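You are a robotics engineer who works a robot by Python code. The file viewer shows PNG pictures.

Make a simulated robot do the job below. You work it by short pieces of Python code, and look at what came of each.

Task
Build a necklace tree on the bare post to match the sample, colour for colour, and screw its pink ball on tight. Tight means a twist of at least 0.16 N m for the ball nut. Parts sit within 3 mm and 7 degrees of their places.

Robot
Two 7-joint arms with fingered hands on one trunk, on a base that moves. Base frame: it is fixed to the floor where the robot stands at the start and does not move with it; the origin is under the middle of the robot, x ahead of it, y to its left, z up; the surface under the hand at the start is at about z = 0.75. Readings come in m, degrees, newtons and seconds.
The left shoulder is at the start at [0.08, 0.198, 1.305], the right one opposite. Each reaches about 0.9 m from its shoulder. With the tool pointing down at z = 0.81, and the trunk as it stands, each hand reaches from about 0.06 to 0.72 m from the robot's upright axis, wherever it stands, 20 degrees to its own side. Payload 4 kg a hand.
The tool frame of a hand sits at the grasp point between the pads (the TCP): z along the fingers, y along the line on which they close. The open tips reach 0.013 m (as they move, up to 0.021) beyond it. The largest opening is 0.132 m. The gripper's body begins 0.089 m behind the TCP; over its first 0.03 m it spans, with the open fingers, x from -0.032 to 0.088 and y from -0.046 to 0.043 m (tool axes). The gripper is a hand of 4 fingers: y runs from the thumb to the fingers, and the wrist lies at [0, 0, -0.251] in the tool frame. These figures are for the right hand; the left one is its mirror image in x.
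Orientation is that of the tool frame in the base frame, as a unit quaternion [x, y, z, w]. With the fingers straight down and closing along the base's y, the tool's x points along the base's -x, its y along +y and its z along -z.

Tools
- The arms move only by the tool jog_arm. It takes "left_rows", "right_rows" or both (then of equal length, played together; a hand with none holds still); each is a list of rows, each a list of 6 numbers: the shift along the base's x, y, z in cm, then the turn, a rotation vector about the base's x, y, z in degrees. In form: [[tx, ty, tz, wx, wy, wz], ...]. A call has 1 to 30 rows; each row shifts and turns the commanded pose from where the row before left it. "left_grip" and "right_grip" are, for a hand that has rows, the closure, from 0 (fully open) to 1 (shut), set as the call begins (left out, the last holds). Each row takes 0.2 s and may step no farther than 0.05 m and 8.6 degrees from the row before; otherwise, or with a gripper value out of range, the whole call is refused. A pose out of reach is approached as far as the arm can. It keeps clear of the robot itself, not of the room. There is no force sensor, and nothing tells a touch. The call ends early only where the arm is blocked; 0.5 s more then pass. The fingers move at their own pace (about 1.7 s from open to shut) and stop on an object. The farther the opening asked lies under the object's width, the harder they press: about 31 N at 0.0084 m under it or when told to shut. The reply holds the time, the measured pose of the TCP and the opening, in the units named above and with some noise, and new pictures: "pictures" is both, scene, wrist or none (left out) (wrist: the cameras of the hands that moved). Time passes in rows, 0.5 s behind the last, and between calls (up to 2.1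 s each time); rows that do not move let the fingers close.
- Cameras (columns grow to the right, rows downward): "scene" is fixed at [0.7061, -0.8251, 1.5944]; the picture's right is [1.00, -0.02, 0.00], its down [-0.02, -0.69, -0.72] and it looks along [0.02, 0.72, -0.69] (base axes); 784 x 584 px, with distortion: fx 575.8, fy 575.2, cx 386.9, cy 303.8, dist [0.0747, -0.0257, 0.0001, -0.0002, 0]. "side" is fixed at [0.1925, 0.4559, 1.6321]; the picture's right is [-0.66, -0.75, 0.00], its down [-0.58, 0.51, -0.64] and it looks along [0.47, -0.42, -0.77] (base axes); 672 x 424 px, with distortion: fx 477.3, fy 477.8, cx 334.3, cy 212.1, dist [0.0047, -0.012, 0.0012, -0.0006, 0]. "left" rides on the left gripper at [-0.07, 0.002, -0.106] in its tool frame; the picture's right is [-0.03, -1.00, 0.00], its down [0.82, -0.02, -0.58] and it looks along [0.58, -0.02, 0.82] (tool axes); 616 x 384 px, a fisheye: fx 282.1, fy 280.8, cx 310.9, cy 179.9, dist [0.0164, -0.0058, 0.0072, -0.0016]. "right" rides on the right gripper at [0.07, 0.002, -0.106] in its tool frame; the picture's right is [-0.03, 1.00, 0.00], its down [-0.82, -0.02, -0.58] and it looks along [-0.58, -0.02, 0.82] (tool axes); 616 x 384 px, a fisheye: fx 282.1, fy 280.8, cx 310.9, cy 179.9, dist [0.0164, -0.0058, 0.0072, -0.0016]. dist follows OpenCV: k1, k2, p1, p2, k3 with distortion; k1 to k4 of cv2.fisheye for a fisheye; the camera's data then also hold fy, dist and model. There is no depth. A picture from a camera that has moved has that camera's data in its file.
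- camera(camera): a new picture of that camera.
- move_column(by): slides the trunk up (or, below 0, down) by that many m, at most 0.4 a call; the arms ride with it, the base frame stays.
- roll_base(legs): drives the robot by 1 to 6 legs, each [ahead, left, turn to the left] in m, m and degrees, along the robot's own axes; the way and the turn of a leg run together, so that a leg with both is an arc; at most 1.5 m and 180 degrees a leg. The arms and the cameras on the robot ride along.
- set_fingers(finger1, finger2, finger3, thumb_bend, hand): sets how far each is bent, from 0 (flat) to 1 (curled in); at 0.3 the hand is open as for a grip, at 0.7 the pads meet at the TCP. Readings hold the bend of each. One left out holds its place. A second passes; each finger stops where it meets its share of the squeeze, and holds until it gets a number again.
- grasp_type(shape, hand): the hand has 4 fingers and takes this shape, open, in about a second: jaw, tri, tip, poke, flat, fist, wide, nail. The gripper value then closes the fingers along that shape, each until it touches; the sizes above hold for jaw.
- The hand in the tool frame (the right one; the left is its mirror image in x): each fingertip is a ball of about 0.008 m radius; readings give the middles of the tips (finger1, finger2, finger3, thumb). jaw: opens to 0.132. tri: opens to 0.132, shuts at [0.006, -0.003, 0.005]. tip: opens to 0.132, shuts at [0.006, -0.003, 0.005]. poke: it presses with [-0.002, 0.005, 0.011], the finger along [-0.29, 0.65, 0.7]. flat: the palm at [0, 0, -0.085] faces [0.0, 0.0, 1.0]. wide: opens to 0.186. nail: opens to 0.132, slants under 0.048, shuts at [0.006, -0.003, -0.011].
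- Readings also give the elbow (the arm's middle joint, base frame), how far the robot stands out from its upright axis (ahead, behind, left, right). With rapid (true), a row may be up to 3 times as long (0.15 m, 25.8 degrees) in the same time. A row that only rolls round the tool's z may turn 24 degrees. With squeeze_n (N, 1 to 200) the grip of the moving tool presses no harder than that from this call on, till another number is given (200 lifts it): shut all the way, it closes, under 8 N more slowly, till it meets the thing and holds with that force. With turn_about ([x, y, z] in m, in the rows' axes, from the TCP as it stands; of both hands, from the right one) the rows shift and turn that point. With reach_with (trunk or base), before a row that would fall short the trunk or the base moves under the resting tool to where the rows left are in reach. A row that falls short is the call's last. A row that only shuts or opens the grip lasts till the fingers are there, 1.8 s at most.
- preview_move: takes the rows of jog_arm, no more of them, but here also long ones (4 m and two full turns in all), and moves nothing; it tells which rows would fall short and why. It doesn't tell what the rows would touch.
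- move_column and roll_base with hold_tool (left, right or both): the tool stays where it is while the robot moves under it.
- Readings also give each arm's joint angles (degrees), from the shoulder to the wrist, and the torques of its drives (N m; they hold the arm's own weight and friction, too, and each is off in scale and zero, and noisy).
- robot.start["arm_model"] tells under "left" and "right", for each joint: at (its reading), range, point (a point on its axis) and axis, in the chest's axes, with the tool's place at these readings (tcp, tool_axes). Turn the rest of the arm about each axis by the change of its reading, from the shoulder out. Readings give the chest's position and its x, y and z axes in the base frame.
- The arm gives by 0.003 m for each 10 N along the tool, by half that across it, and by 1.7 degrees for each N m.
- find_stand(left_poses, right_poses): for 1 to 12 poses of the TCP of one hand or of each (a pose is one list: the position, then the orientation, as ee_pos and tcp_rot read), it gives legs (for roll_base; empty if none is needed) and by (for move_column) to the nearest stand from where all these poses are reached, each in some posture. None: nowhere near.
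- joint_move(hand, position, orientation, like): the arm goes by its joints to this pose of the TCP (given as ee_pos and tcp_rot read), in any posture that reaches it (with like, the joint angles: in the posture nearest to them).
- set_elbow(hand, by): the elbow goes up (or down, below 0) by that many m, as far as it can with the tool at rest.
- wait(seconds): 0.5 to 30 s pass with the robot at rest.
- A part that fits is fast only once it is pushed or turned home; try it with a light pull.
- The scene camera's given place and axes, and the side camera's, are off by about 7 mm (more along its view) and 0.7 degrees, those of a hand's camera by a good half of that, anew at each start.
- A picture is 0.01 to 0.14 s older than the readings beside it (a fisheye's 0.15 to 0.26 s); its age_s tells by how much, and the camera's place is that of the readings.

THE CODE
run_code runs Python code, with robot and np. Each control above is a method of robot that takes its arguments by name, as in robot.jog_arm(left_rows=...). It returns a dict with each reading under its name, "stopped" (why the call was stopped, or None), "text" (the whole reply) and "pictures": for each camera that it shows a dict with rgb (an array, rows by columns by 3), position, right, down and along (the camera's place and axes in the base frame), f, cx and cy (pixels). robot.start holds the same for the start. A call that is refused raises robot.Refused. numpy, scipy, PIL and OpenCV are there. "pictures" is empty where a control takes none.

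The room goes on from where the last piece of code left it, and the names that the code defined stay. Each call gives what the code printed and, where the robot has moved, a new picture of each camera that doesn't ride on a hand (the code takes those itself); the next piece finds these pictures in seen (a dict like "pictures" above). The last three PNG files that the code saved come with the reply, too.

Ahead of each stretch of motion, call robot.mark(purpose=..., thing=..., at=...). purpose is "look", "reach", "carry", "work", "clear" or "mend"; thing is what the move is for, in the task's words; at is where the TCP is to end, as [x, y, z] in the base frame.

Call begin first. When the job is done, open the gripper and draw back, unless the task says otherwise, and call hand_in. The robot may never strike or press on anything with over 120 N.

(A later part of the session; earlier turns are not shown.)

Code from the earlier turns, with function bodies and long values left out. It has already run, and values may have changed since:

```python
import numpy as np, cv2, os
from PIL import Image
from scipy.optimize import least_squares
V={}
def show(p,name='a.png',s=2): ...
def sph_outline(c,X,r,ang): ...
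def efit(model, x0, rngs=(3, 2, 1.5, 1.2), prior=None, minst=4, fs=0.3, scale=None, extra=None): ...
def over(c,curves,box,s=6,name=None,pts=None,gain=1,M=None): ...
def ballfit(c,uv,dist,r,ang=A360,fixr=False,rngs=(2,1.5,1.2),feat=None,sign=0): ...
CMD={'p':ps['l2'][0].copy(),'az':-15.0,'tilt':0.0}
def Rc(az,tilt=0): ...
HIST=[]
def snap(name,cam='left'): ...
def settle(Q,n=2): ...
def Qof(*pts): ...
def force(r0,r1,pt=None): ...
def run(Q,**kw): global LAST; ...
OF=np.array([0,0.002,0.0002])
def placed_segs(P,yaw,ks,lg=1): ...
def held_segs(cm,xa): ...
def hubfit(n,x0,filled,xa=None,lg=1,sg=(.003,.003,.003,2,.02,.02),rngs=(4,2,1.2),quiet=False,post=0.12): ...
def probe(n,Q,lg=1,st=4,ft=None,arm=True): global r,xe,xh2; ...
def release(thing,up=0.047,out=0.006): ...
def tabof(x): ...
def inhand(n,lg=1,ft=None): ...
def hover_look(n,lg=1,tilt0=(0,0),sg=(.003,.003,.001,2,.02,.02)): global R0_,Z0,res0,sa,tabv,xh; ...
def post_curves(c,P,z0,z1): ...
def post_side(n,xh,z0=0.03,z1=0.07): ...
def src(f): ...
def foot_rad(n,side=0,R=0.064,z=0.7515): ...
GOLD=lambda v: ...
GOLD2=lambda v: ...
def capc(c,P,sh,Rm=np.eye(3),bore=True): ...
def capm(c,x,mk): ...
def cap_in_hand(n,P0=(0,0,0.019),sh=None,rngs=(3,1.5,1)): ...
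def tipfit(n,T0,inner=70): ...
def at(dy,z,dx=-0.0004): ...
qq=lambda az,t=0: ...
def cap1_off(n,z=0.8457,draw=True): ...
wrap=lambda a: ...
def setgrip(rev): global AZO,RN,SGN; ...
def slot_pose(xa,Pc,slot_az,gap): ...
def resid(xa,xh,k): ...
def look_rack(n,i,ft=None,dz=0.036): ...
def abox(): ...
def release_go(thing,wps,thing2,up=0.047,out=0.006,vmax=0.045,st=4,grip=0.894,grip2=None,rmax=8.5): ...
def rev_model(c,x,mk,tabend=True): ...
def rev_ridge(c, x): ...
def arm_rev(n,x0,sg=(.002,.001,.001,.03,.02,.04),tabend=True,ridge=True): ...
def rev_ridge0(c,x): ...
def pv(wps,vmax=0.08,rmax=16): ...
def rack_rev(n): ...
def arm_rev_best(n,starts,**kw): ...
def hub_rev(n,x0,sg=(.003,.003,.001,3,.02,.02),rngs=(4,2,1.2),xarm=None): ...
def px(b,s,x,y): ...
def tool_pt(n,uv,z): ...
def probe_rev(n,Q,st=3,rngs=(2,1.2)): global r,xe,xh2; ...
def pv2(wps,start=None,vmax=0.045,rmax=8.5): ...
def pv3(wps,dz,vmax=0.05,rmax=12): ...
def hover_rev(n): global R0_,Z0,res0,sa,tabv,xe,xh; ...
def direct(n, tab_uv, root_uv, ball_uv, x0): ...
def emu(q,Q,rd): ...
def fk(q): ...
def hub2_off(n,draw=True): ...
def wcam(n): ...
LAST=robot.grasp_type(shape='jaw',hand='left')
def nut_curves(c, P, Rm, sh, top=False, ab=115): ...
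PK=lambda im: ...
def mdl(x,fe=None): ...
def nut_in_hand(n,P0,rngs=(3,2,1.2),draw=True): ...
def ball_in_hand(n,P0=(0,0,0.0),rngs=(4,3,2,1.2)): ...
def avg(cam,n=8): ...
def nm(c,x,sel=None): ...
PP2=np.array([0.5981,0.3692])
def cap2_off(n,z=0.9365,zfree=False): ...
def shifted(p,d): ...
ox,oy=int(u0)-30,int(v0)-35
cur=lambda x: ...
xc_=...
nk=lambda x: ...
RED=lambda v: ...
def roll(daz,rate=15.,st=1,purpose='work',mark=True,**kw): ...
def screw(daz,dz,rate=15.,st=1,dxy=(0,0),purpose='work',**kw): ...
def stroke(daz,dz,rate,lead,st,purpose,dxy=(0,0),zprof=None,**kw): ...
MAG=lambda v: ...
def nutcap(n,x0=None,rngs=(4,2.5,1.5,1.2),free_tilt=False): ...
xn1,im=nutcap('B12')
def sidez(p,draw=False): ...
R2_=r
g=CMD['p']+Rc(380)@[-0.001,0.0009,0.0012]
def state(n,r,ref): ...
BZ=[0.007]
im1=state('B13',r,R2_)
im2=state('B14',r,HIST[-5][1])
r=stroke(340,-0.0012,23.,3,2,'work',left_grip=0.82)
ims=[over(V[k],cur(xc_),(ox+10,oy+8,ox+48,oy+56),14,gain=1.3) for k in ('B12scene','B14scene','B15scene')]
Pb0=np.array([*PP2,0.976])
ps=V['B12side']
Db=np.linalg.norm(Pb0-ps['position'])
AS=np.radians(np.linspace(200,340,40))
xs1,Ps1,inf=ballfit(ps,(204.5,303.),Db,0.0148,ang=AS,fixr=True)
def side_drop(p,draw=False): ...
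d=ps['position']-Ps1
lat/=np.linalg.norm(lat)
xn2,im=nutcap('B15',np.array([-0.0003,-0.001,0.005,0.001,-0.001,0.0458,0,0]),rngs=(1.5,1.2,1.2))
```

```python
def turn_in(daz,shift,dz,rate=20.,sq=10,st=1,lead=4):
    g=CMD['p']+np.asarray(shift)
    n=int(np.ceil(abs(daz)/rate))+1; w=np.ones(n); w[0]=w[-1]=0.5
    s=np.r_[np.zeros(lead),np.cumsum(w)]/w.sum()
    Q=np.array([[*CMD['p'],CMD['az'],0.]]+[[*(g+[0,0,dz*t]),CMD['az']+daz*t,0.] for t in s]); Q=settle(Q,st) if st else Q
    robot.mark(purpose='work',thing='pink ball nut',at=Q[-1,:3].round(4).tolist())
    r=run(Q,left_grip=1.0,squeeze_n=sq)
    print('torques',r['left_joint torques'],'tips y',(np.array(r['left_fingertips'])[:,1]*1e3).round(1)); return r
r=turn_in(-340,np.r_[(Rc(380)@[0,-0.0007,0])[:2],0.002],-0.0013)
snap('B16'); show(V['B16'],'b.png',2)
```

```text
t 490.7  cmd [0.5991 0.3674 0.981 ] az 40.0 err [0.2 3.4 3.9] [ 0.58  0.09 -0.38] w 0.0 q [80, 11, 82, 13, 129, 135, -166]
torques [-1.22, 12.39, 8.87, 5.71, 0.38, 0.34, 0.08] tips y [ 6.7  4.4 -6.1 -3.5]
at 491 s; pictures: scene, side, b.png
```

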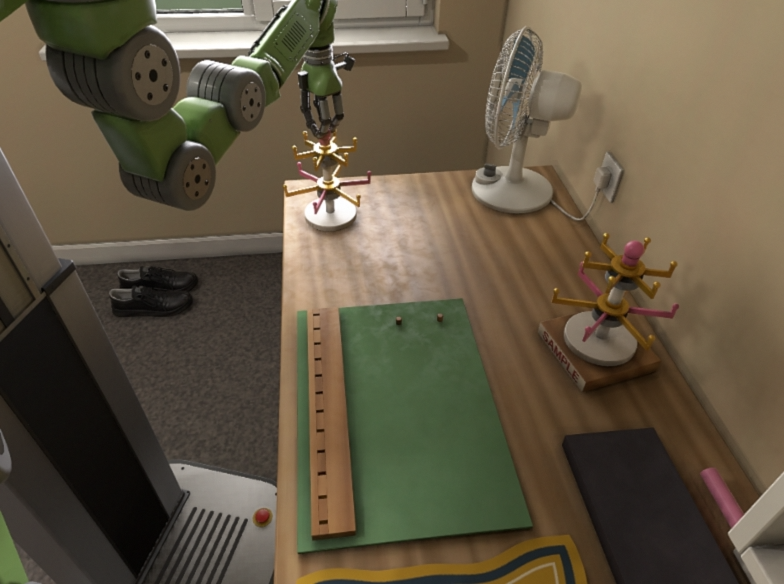

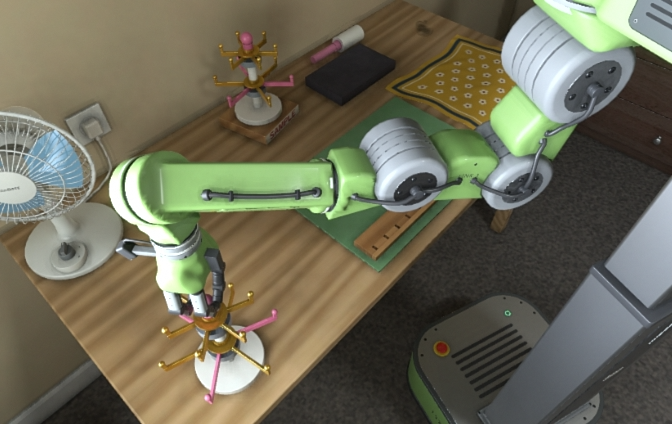

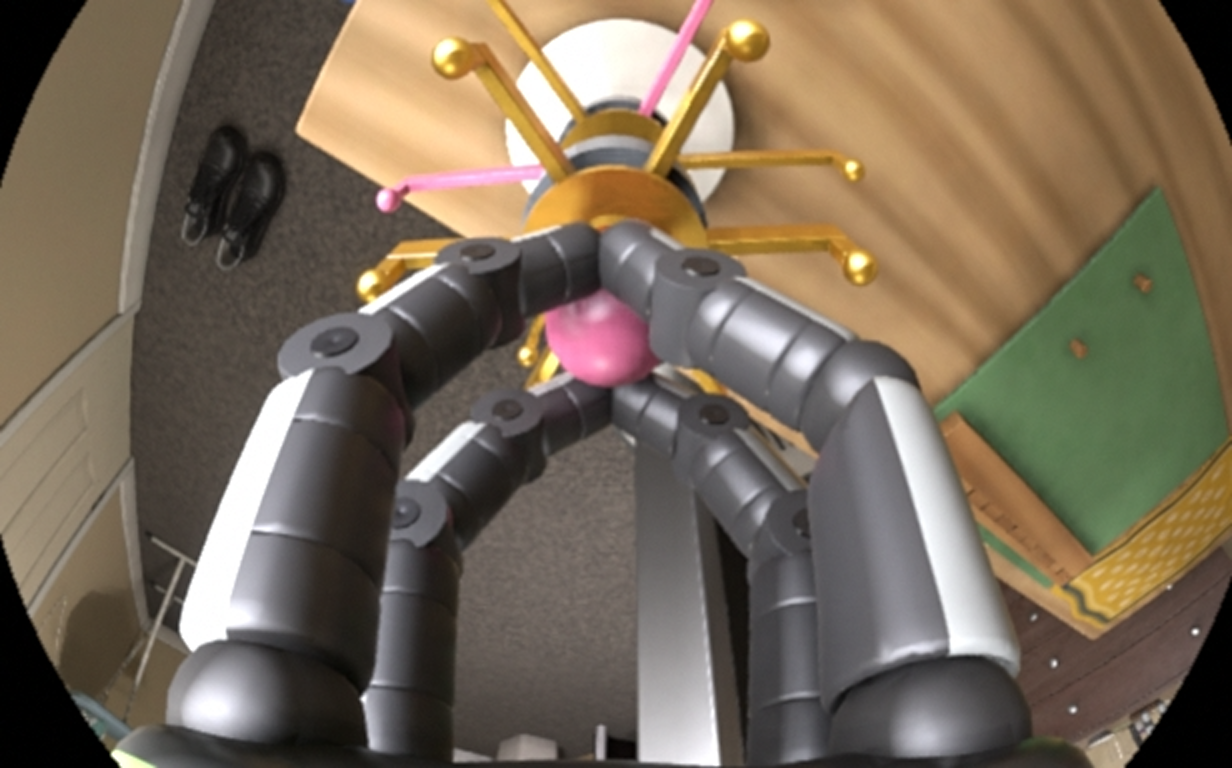

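```python
def back(n,daz=340,dz=0.0,dxy=(0,0)):
    r=stroke(daz,dz,23.,3,1,'work',dxy=dxy,left_grip=0.82); print('torques',r['left_joint torques'])
    V[n+'side']=avg('side',6); V[n+'scene']=avg('scene',6); snap(n); a=side_drop(V[n+'side'])
    return r,a
r,a=back('B17')
xn3,im=nutcap('B17',np.array([0,0,0.0075,0.001,0,0.0465,0,0]),rngs=(2,1.5,1.2)); Image.fromarray(im).save('a.png')
ims=[over(V[k],cur(xc_),(ox+10,oy+8,ox+48,oy+56),14,gain=1.3) for k in ('B12scene','B15scene','B17scene')]
Image.fromarray(np.hstack(ims)).save('c.png'); Image.fromarray(a).save('b.png')
```

```text
t 495.6  cmd [0.5991 0.3674 0.981 ] az 380.0 err [-2.5  3.1  0.2] [0.68 0.12 0.15] w 0.024 q [80, 13, 62, 41, 112, 157, 158]
torques [-0.95, 15.61, 11.53, 7.28, 0.23, 0.06, -0.03]
side: dz -2.57 lat 0.10 mad 0.17 40
B17 ball [-0.32  0.25  6.94] cap [ 0.8  -0.07 46.28] tilt [ 0.1 -0.4] gap 2.76 mad 0.16 120
Traceback (most recent call last):
  File "code218", line 7, in <module>
    ims=[over(V[k],cur(xc_),(ox+10,oy+8,ox+48,oy+56),14,gain=1.3) for k in ('B12scene','B15scene','B17scene')]
                   ~~~^^^^^
  File "code208", line 7, in <lambda>
    cur=lambda x:[circ(x,CAPS[0],np.radians(np.linspace(0,360,60))),circ(x+[0,0,CAPS[3]-CAPS[1]],CAPS[2],a+np.radians(np.linspace(-70,70,16)))]
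                                                                                                         ~^~~~~~~~~~~~~~~~~~~~~~~~~~~~~~~~~~~
ValueError: operands could not be broadcast together with shapes (660,600,3) (16,)
at 496 s; pictures: scene, side, a.png
```

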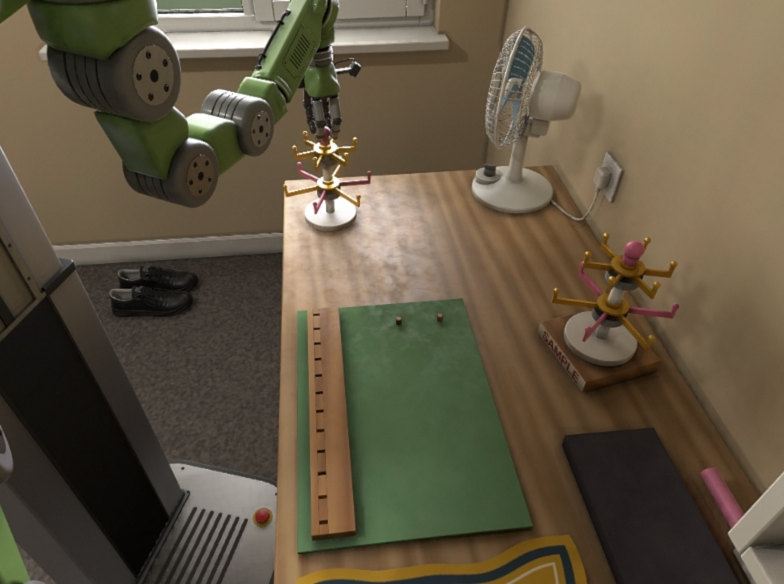

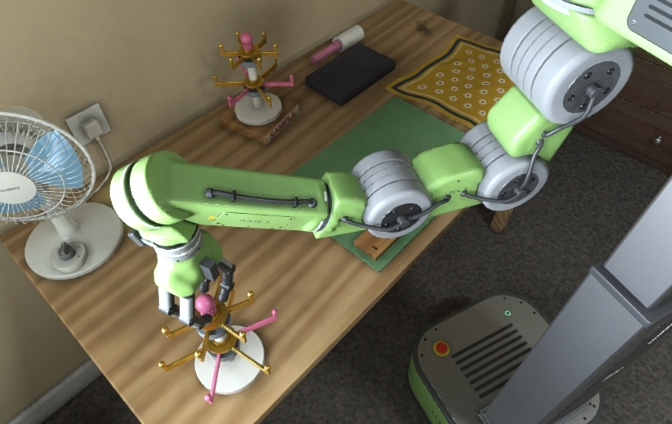

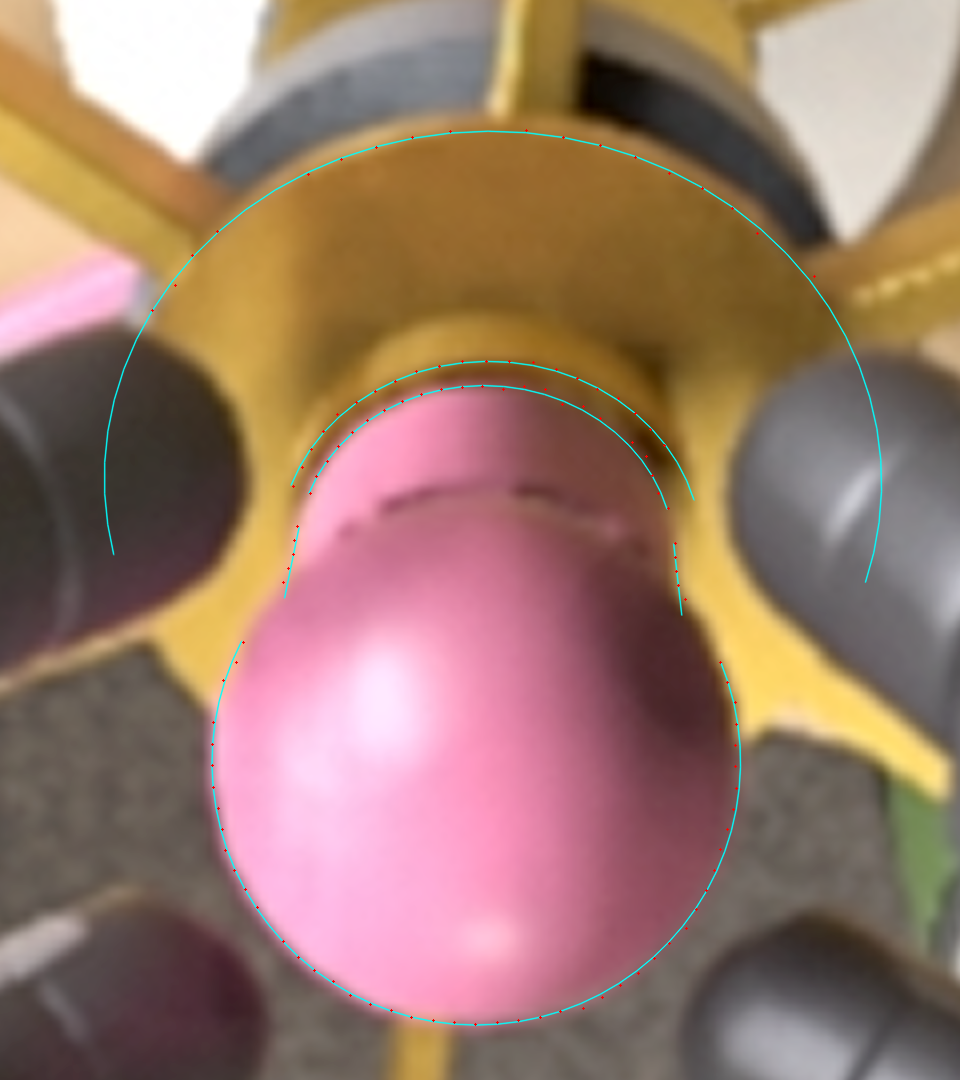

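```python
r=turn_in(-340,[0,0,0.0002],-0.0013)
snap('B18'); show(V['B18'],'b.png',2)
```

```text
t 501.1  cmd [0.5991 0.3674 0.9799] az 40.0 err [-1.4  3.3  3.5] [ 0.4  -0.1  -0.23] w 0.0001 q [80, 11, 81, 14, 129, 136, -166]
torques [-2.4, 12.15, 8.96, 5.62, 0.92, 0.51, 0.03] tips y [ 6.4  5.3 -6.  -5. ]
at 501 s; pictures: scene, side, b.png
```

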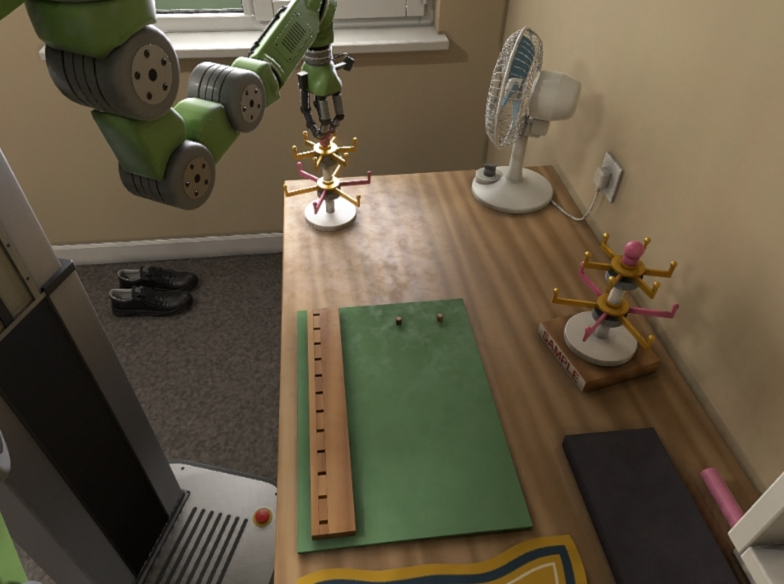

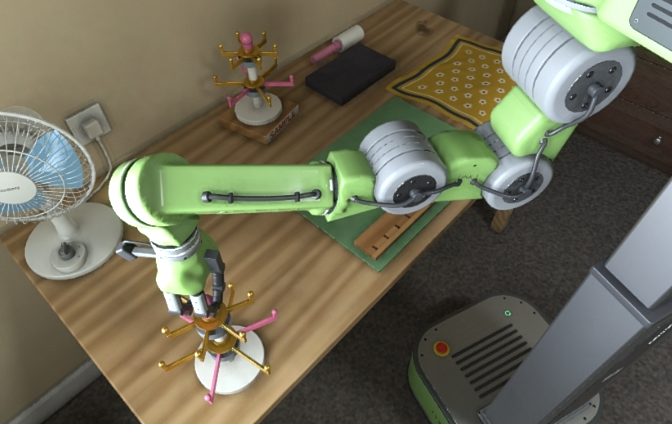

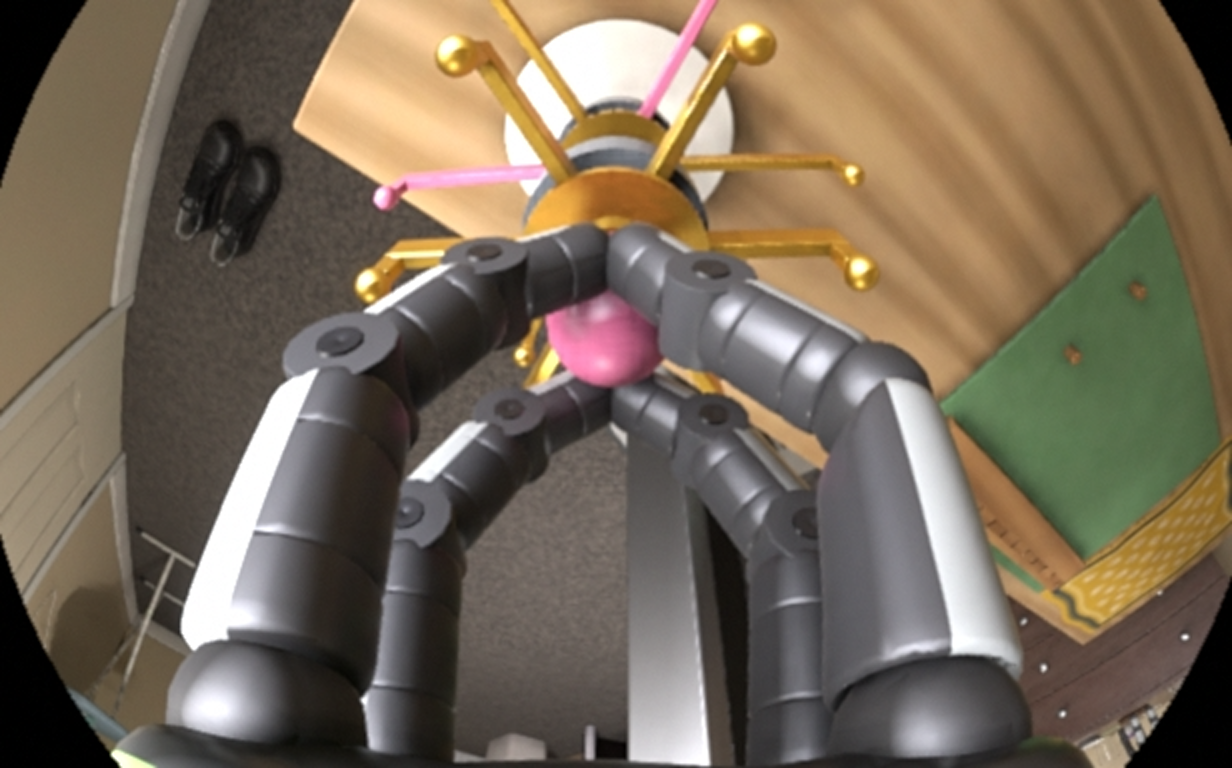

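```python
r,a=back('B19')
xn4,im=nutcap('B19',np.array([0,0,0.007,0.001,0,0.0452,0,0]),rngs=(2,1.5,1.2)); Image.fromarray(im).save('a.png')
ims=[over(V[k],[],(275,115,380,235),5,gain=1.2) for k in ('B12scene','B17scene','B19scene')]
Image.fromarray(np.hstack(ims)).save('c.png')
```

```text
t 506.0  cmd [0.5991 0.3674 0.9799] az 380.0 err [-1.5  3.3  0.3] [0.32 0.17 0.39] w 0.0244 q [80, 14, 61, 41, 112, 158, 157]
torques [-1.03, 15.88, 11.72, 7.26, 0.09, 0.1, 0.04]
side: dz -3.58 lat 0.07 mad 0.07 36
B19 ball [-0.21  0.36  6.45] cap [ 1.15  0.11 45.34] tilt [ 0.2 -0.5] gap 2.31 mad 0.14 116
at 506 s; pictures: scene, side, a.png, c.png
```

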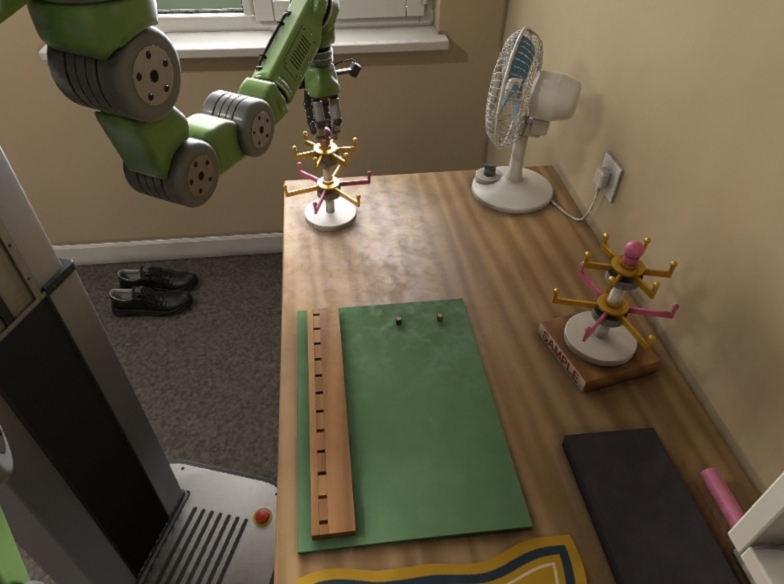

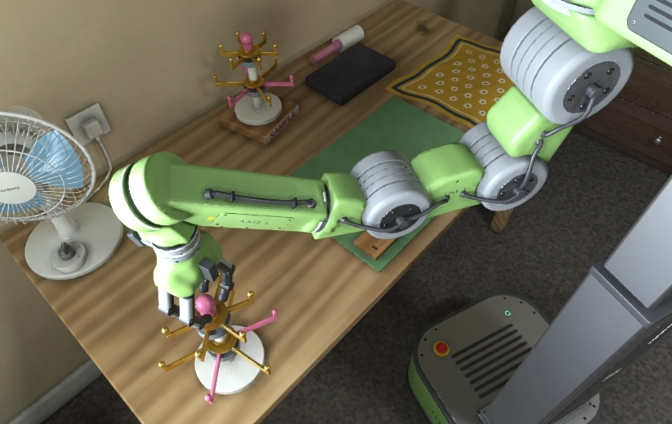

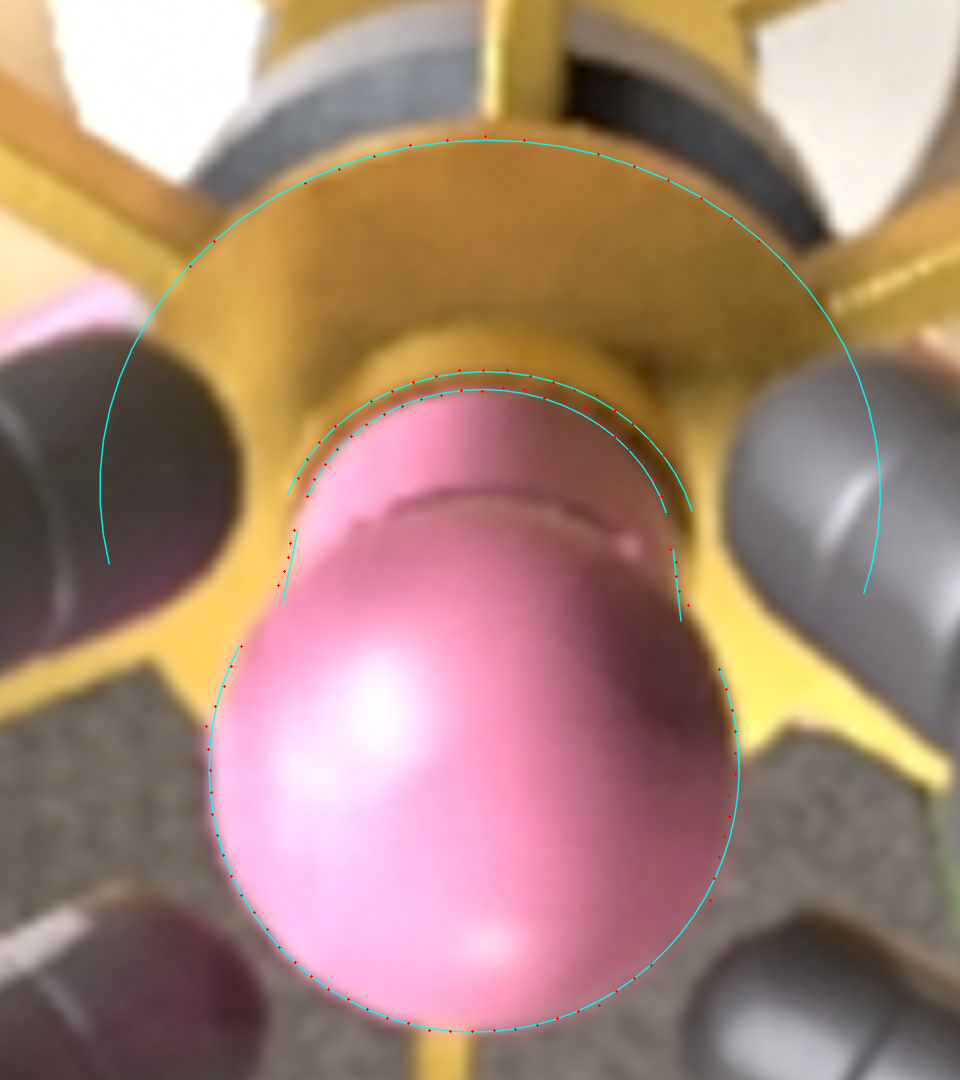

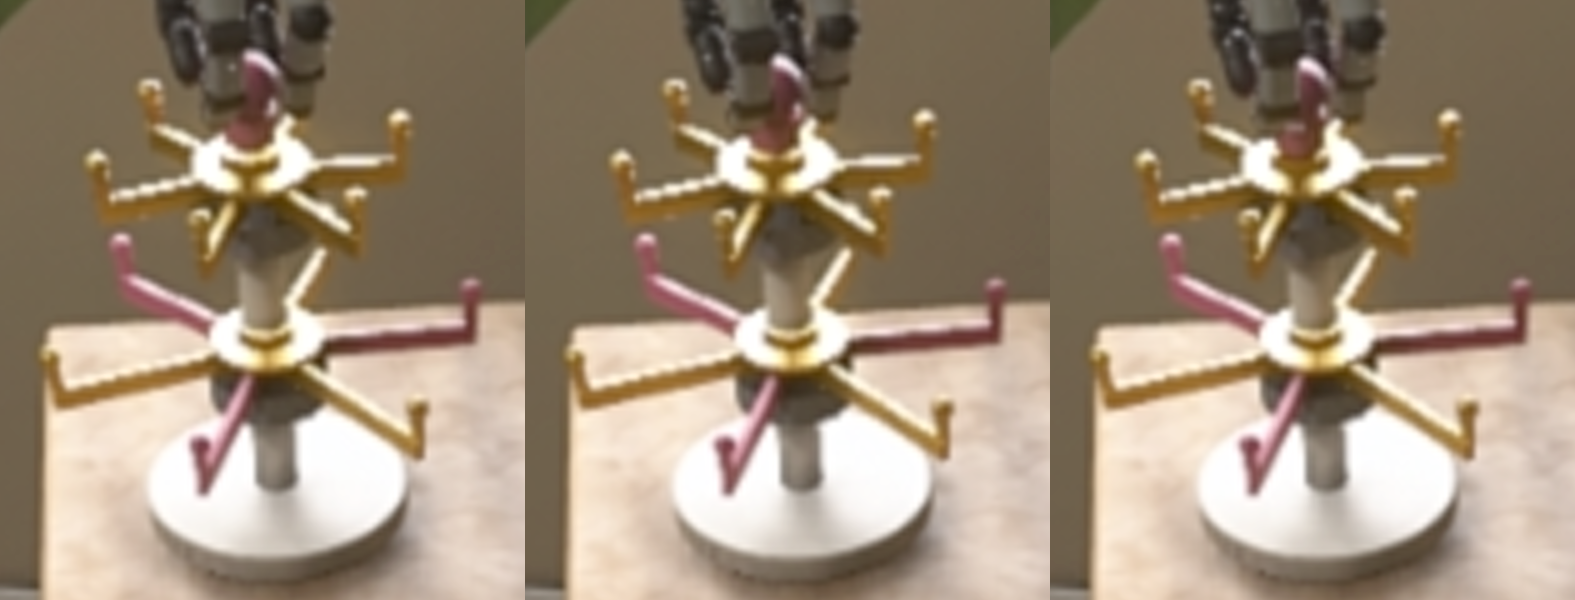

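```python
def tips_side(p=None):
    p=p or robot.camera(camera='side')['pictures']['side']; im=p['rgb'].astype(float); out=[]
    for (u,v) in ((274,314),(209,399)):
        w=im[v-8:v+9,u-8:u+9]; m=np.clip(w[...,0]+w[...,2]-2*w[...,1]-40,0,None); yy,xx=np.mgrid[-8:9,-8:9]
        out+=[u+(m*xx).sum()/max(m.sum(),1),v+(m*yy).sum()/max(m.sum(),1)]
    return np.array(out)
T0=tips_side(V['B19side']); print(T0.round(2),tips_side(V['B12side']).round(2))
def quarters(shift,sq=10,parts=4,total=-340,lim=-0.09):
    for k in range(parts):
        r=turn_in(total/parts,shift if k==0 else [0,0,0],-0.0012/parts*abs(total)/340,rate=19.,sq=sq,st=0,lead=4 if k==0 else 0)
        d=tips_side()-T0; print('   arm tips moved',d.round(1))
        if r['left_joint torques'][6]<lim or np.abs(d).max()>2.0: break
    return r
r=quarters([0,0,0.0007])
snap('B20'); show(V['B20'],'b.png',2)
```

```text
[271.7  316.67 209.54 396.4 ] [271.72 316.65 209.54 396.36]
t 509.0  cmd [0.5991 0.3674 0.9803] az 295.0 err [-2.8  3.5  1.9] [-0.12 -0.19  0.32] w 0.001 q [80, 12, 74, 25, 124, 143, 84]
torques [-1.11, 13.25, 9.23, 5.39, 0.35, 0.54, 0.0] tips y [ 6.6  5.  -5.6 -3.8]
   arm tips moved [-0.  -0.   0.   0.1]
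t 510.5  cmd [0.5991 0.3674 0.98  ] az 210.0 err [-0.3  4.4  2.5] [-0.39  0.13  0.27] w 0.001 q [80, 12, 81, 13, 129, 136, 4]
torques [-0.6, 13.34, 9.26, 5.41, 0.25, 0.21, 0.0] tips y [ 6.6  5.  -5.6 -3.8]
   arm tips moved [ 0.  0.  0. -0.]
t 512.2  cmd [0.5991 0.3674 0.9797] az 125.0 err [-1.1  3.   2.6] [ 0.21  0.15 -0.03] w 0.001 q [80, 12, 81, 15, 128, 137, -82]
torques [-0.8, 13.09, 9.33, 6.17, 0.21, 0.21, 0.01] tips y [ 6.6  5.  -5.6 -3.8]
   arm tips moved [ 0. -0.  0. -0.]
t 513.8  cmd [0.5991 0.3674 0.9794] az 40.0 err [-1.8  2.8  1.9] [ 0.4  -0.1   0.13] w 0.001 q [80, 11, 81, 15, 129, 136, -166]
torques [-1.42, 12.62, 10.15, 5.85, 0.43, 0.31, -0.04] tips y [ 6.6  5.  -5.6 -3.8]
   arm tips moved [0. 0. 0. 0.]
at 514 s; pictures: scene, side, b.png
```

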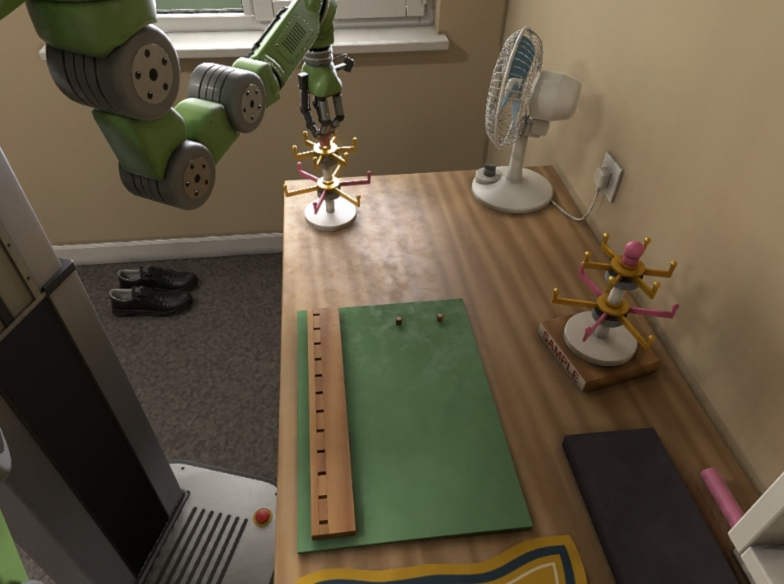

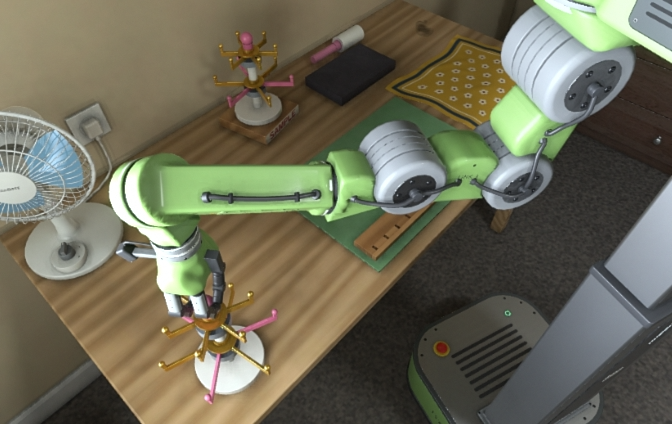

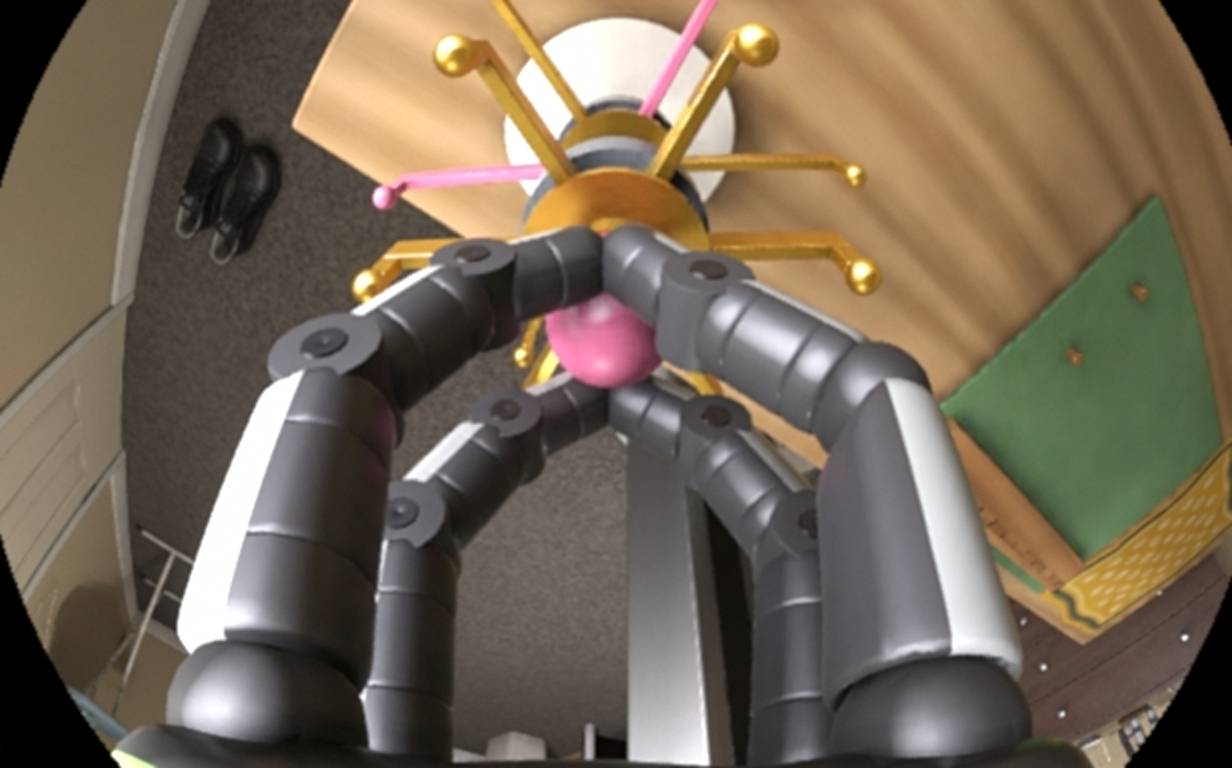

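```python
r,a=back('B21')
xn5,im=nutcap('B21',np.array([0,0,0.007,0.001,0,0.0448,0,0]),rngs=(2,1.5,1.2)); Image.fromarray(im).save('a.png')
ims=[over(V[k],[],(275,115,380,235),7,gain=1.2) for k in ('B19scene','B21scene')]
Image.fromarray(np.hstack(ims)).save('c.png'); print(tips_side(V['B21side'])-T0)
```

```text
t 518.8  cmd [0.5991 0.3674 0.9794] az 380.0 err [-1.2  4.5  0.2] [ 0.25 -0.07  0.39] w 0.0243 q [80, 13, 63, 40, 113, 156, 158]
torques [-0.7, 16.17, 11.62, 6.75, 0.04, 0.12, 0.0]
side: dz 1.00 lat -1.30 mad 0.27 28
B21 ball [-0.11  0.24  6.83] cap [ 1.35  0.   44.99] tilt [ 0.2 -0.2] gap 1.58 mad 0.15 114
[ 0.0264 -0.0186  0.0218 -0.0128]
at 519 s; pictures: scene, side, a.png, c.png
```

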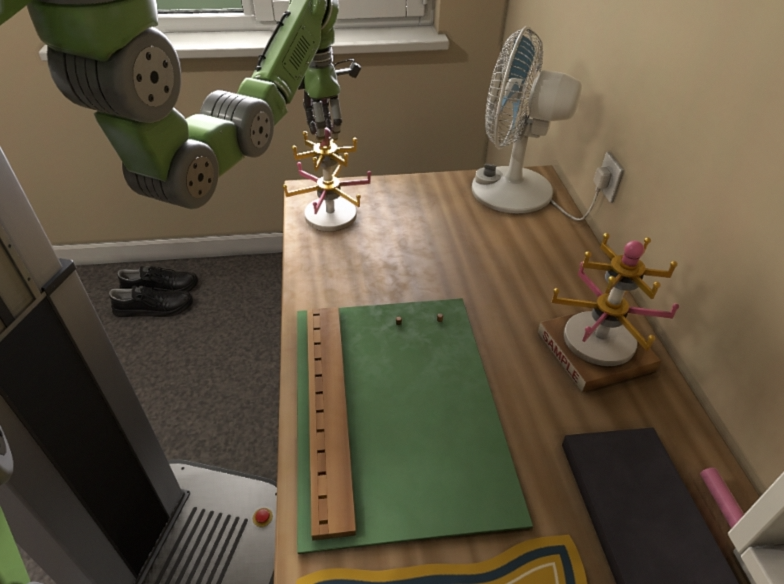

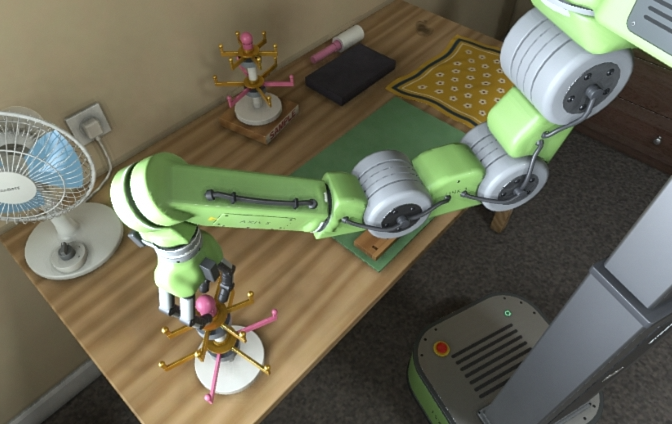

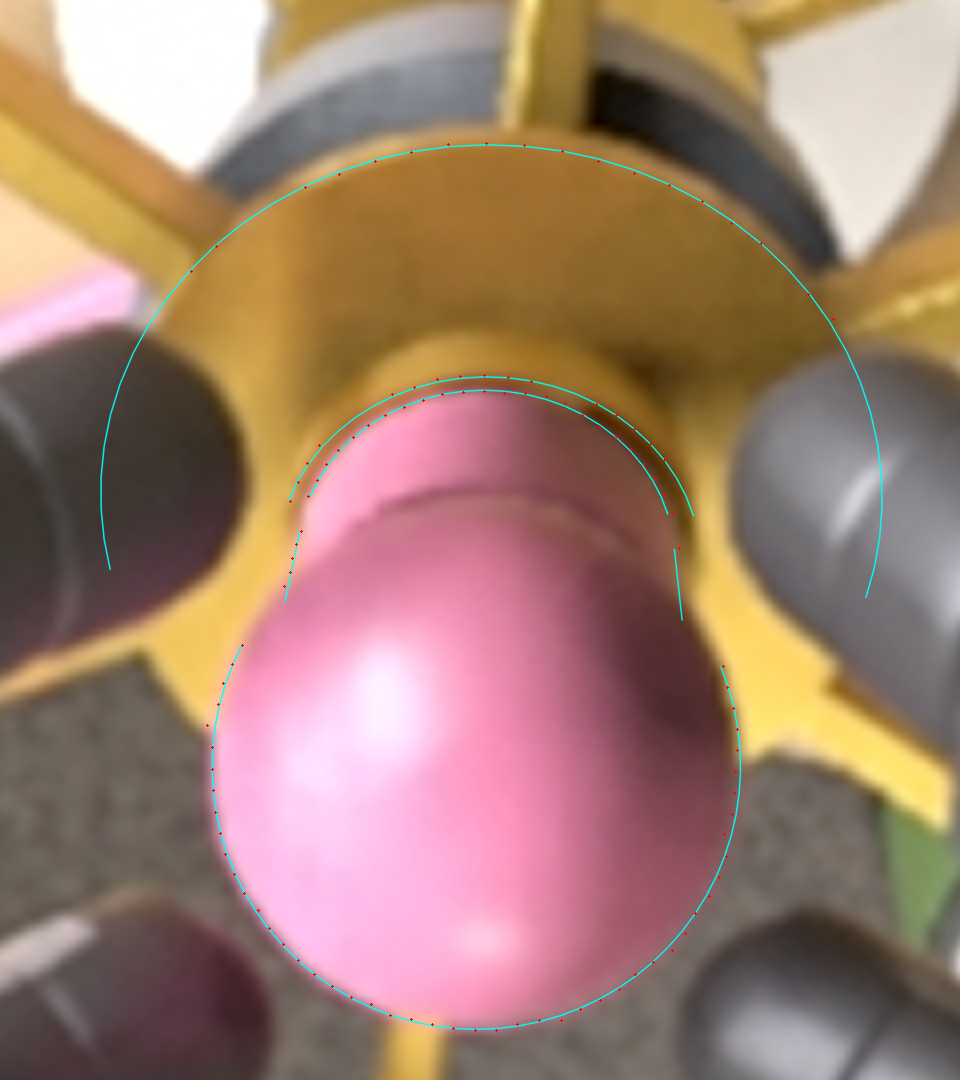

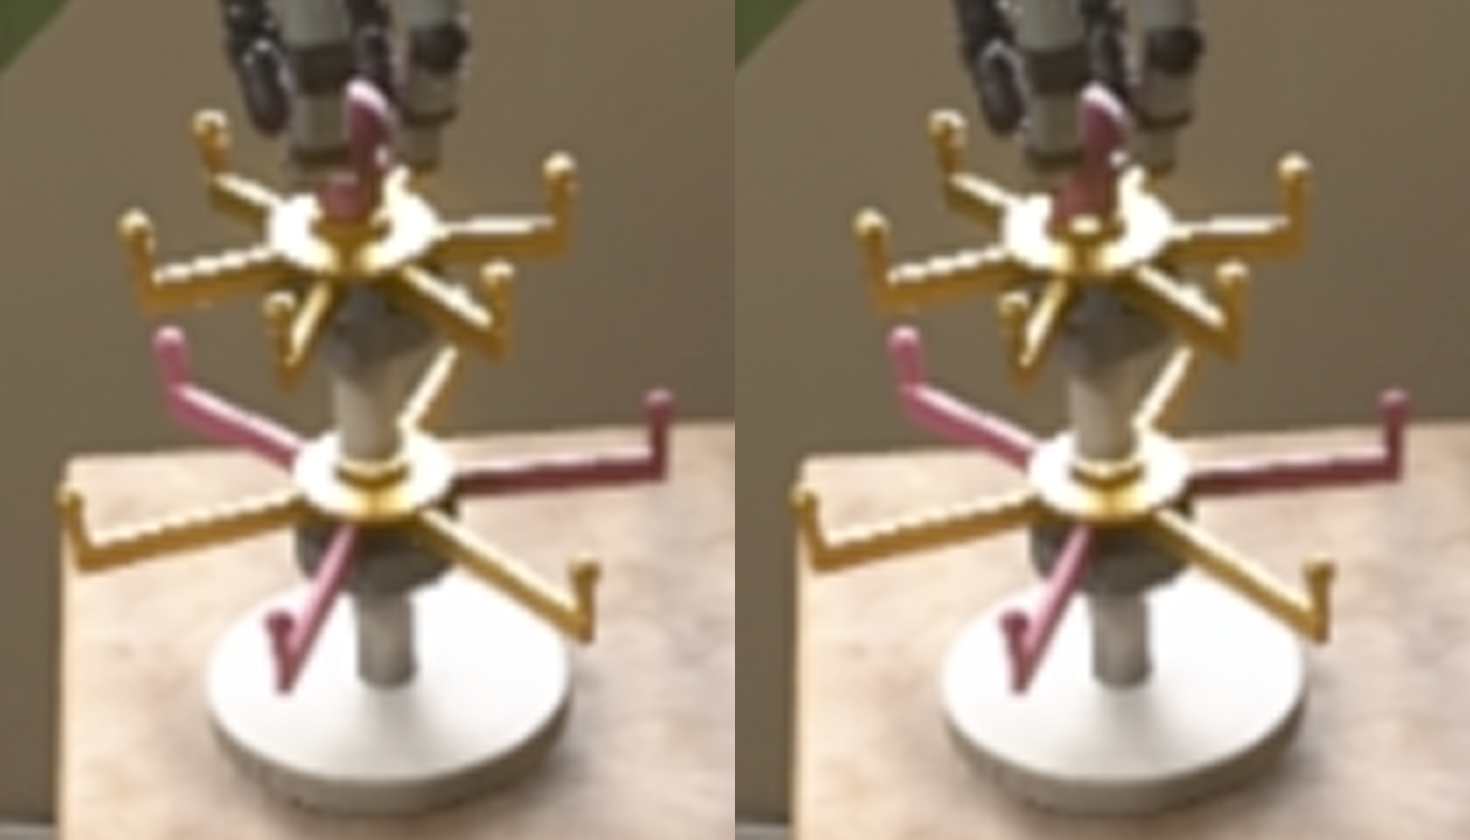

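```python
SD=[-0.0046]
def side_drop(p,z0=None):
    z0=SD[0]-0.0006 if z0 is None else z0
    x,info=efit(lambda x:[(p,sph_outline(p,Ps1+[0,0,x[0]]+x[1]*lat,0.0148,AS),{})],[z0,0],rngs=(1.2,1.0,1.0),scale=[1e-3]*2)
    print('side: dz %.2f lat %.2f mad %.2f'%(x[0]*1e3,x[1]*1e3,info['mad']),info['n']); SD[0]=x[0]
    return over(p,[sph_outline(p,Ps1+[0,0,x[0]]+x[1]*lat,0.0148,AS)],(185,280,235,335),12,gain=1.2,M=info['M'])
side_drop(V['B21side'],-0.0046)
r=quarters([0,0,0.0002])
snap('B22'); show(V['B22'],'b.png',2)
```

```text
side: dz -4.94 lat 0.03 mad 0.12 39
t 521.9  cmd [0.5991 0.3674 0.9793] az 295.0 err [-2.2  2.5  3. ] [ 0.17 -0.38  0.32] w 0.0 q [80, 11, 75, 24, 125, 142, 85]
torques [-0.8, 13.6, 9.36, 5.3, 0.14, 0.39, -0.04] tips y [ 8.2  5.6 -5.8 -3.1]
   arm tips moved [ 0. -0. -0.  0.]
t 523.6  cmd [0.5991 0.3674 0.979 ] az 210.0 err [-0.4  4.6  1.9] [ 0.03 -0.11  0.16] w 0.0 q [80, 12, 80, 16, 128, 137, 3]
torques [-1.24, 11.51, 8.62, 5.14, -0.1, 0.28, -0.07] tips y [ 8.2  4.9 -5.4 -3.1]
   arm tips moved [ 0. -0.  0.  0.]
t 525.3  cmd [0.5991 0.3674 0.9787] az 125.0 err [-1.7  3.1  2.3] [0.15 0.05 0.23] w 0.0 q [80, 12, 81, 14, 129, 136, -80]
torques [-0.89, 12.88, 8.7, 5.12, 0.23, 0.27, -0.09] tips y [ 8.9  4.9 -5.4 -2.4]
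   arm tips moved [-0.  0.  0. -0.]
t 526.8  cmd [0.5991 0.3674 0.9784] az 40.0 err [-1.1  4.3  3.1] [ 0.55 -0.17  0.24] w 0.0 q [80, 11, 83, 12, 130, 134, -164]
torques [-1.28, 12.06, 9.67, 4.85, 0.17, 0.33, -0.06] tips y [ 9.9  4.9 -5.4 -2.4]
   arm tips moved [ 0. -0. -0. -0.]
at 527 s; pictures: scene, side, b.png
```

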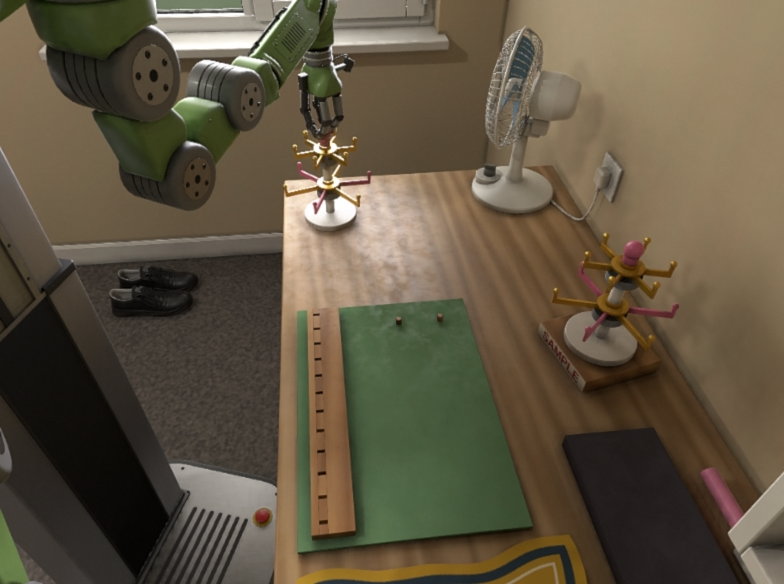

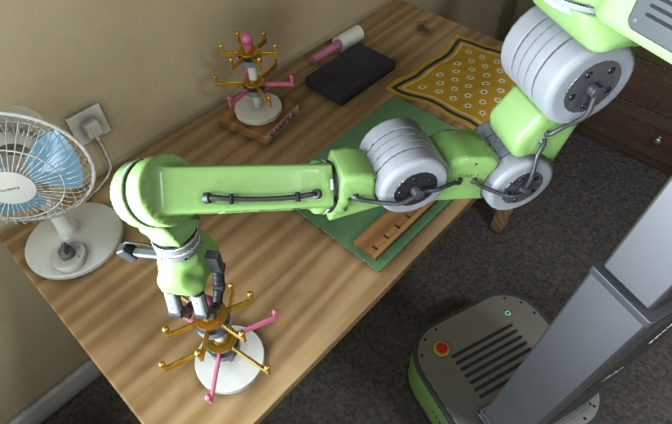

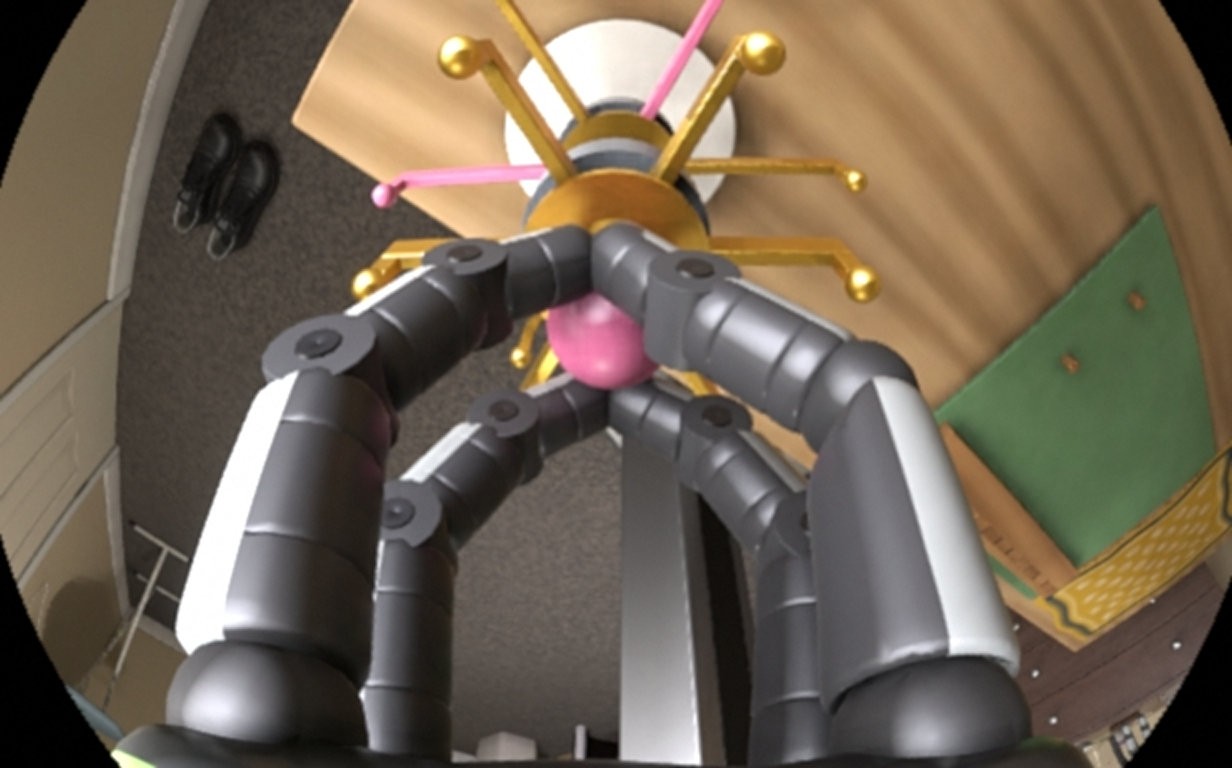

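```python
def t7avg(n=4):
    global LAST
    T=[]
    for _ in range(n): LAST=robot.wait(seconds=0.5); T.append(LAST['left_joint torques'])
    T=np.array(T); print('t7',T[:,6],'mean %.3f'%T[:,6].mean(),'tips y',(np.array(LAST['left_fingertips'])[:,1]*1e3).round(1)); return T
t7all=np.array([h[1]['left_joint torques'][6] for h in HIST if h[1]['time_s']<515]); print('free t7 mean %.3f sd %.3f'%(t7all.mean(),t7all.std()),len(t7all))
T=t7avg(3)
V['B22side']=avg('side',6); V['B22scene']=avg('scene',6)
def shift_of(pa,pb,u,v,h=6):
    A=cv2.cvtColor(pa['rgb'],cv2.COLOR_RGB2GRAY).astype(np.float32); B=cv2.cvtColor(pb['rgb'],cv2.COLOR_RGB2GRAY).astype(np.float32)
    a=cv2.getRectSubPix(A,(2*h+1,2*h+1),(u,v)); a=a-a.mean()
    def f(d):
        b=cv2.getRectSubPix(B,(2*h+1,2*h+1),(u+d[0],v+d[1])); b=b-b.mean(); return (a-b*(a*b).sum()/(b*b).sum()).ravel()
    return least_squares(f,[0.01,0.01],diff_step=None,x_scale=1,jac='3-point',method='trf',max_nfev=40).x if False else min(((np.sum(f((dx,dy))**2),dx,dy) for dx in np.arange(-3,3.01,0.1) for dy in np.arange(-4,3.01,0.1)))[1:]
TIPS_SC={'up L':(294,147),'up R':(355,139),'up F':(346,154),'up BL':(305,133),'low L':(285,186),'low R':(369,172),'low FR':(359,196),'low BL':(299,164)}
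for k,(u,v) in TIPS_SC.items(): print(k,np.round(shift_of(V['B12scene'],V['B21scene'],u,v,4),1),np.round(shift_of(V['B12scene'],V['B22scene'],u,v,4),1))
```

```text
free t7 mean 0.039 sd 0.033 181
t7 [ 0.   -0.03 -0.07] mean -0.033 tips y [ 9.9  4.9 -5.4 -2.4]
up L [ 0.  -0.1] [ 0.4 -0.9]
up R [-0.1  0.1] [-0.5 -0.5]
up F [-0.1  0. ] [-0.4 -0.8]
up BL [0.2 0. ] [ 0.3 -0.5]
low L [0. 0.] [0. 0.]
low R [ 0.  -0.1] [0. 0.]
low FR [0. 0.] [0. 0.]
low BL [0. 0.] [ 0.  -0.1]
at 528 s; pictures: scene, side
```

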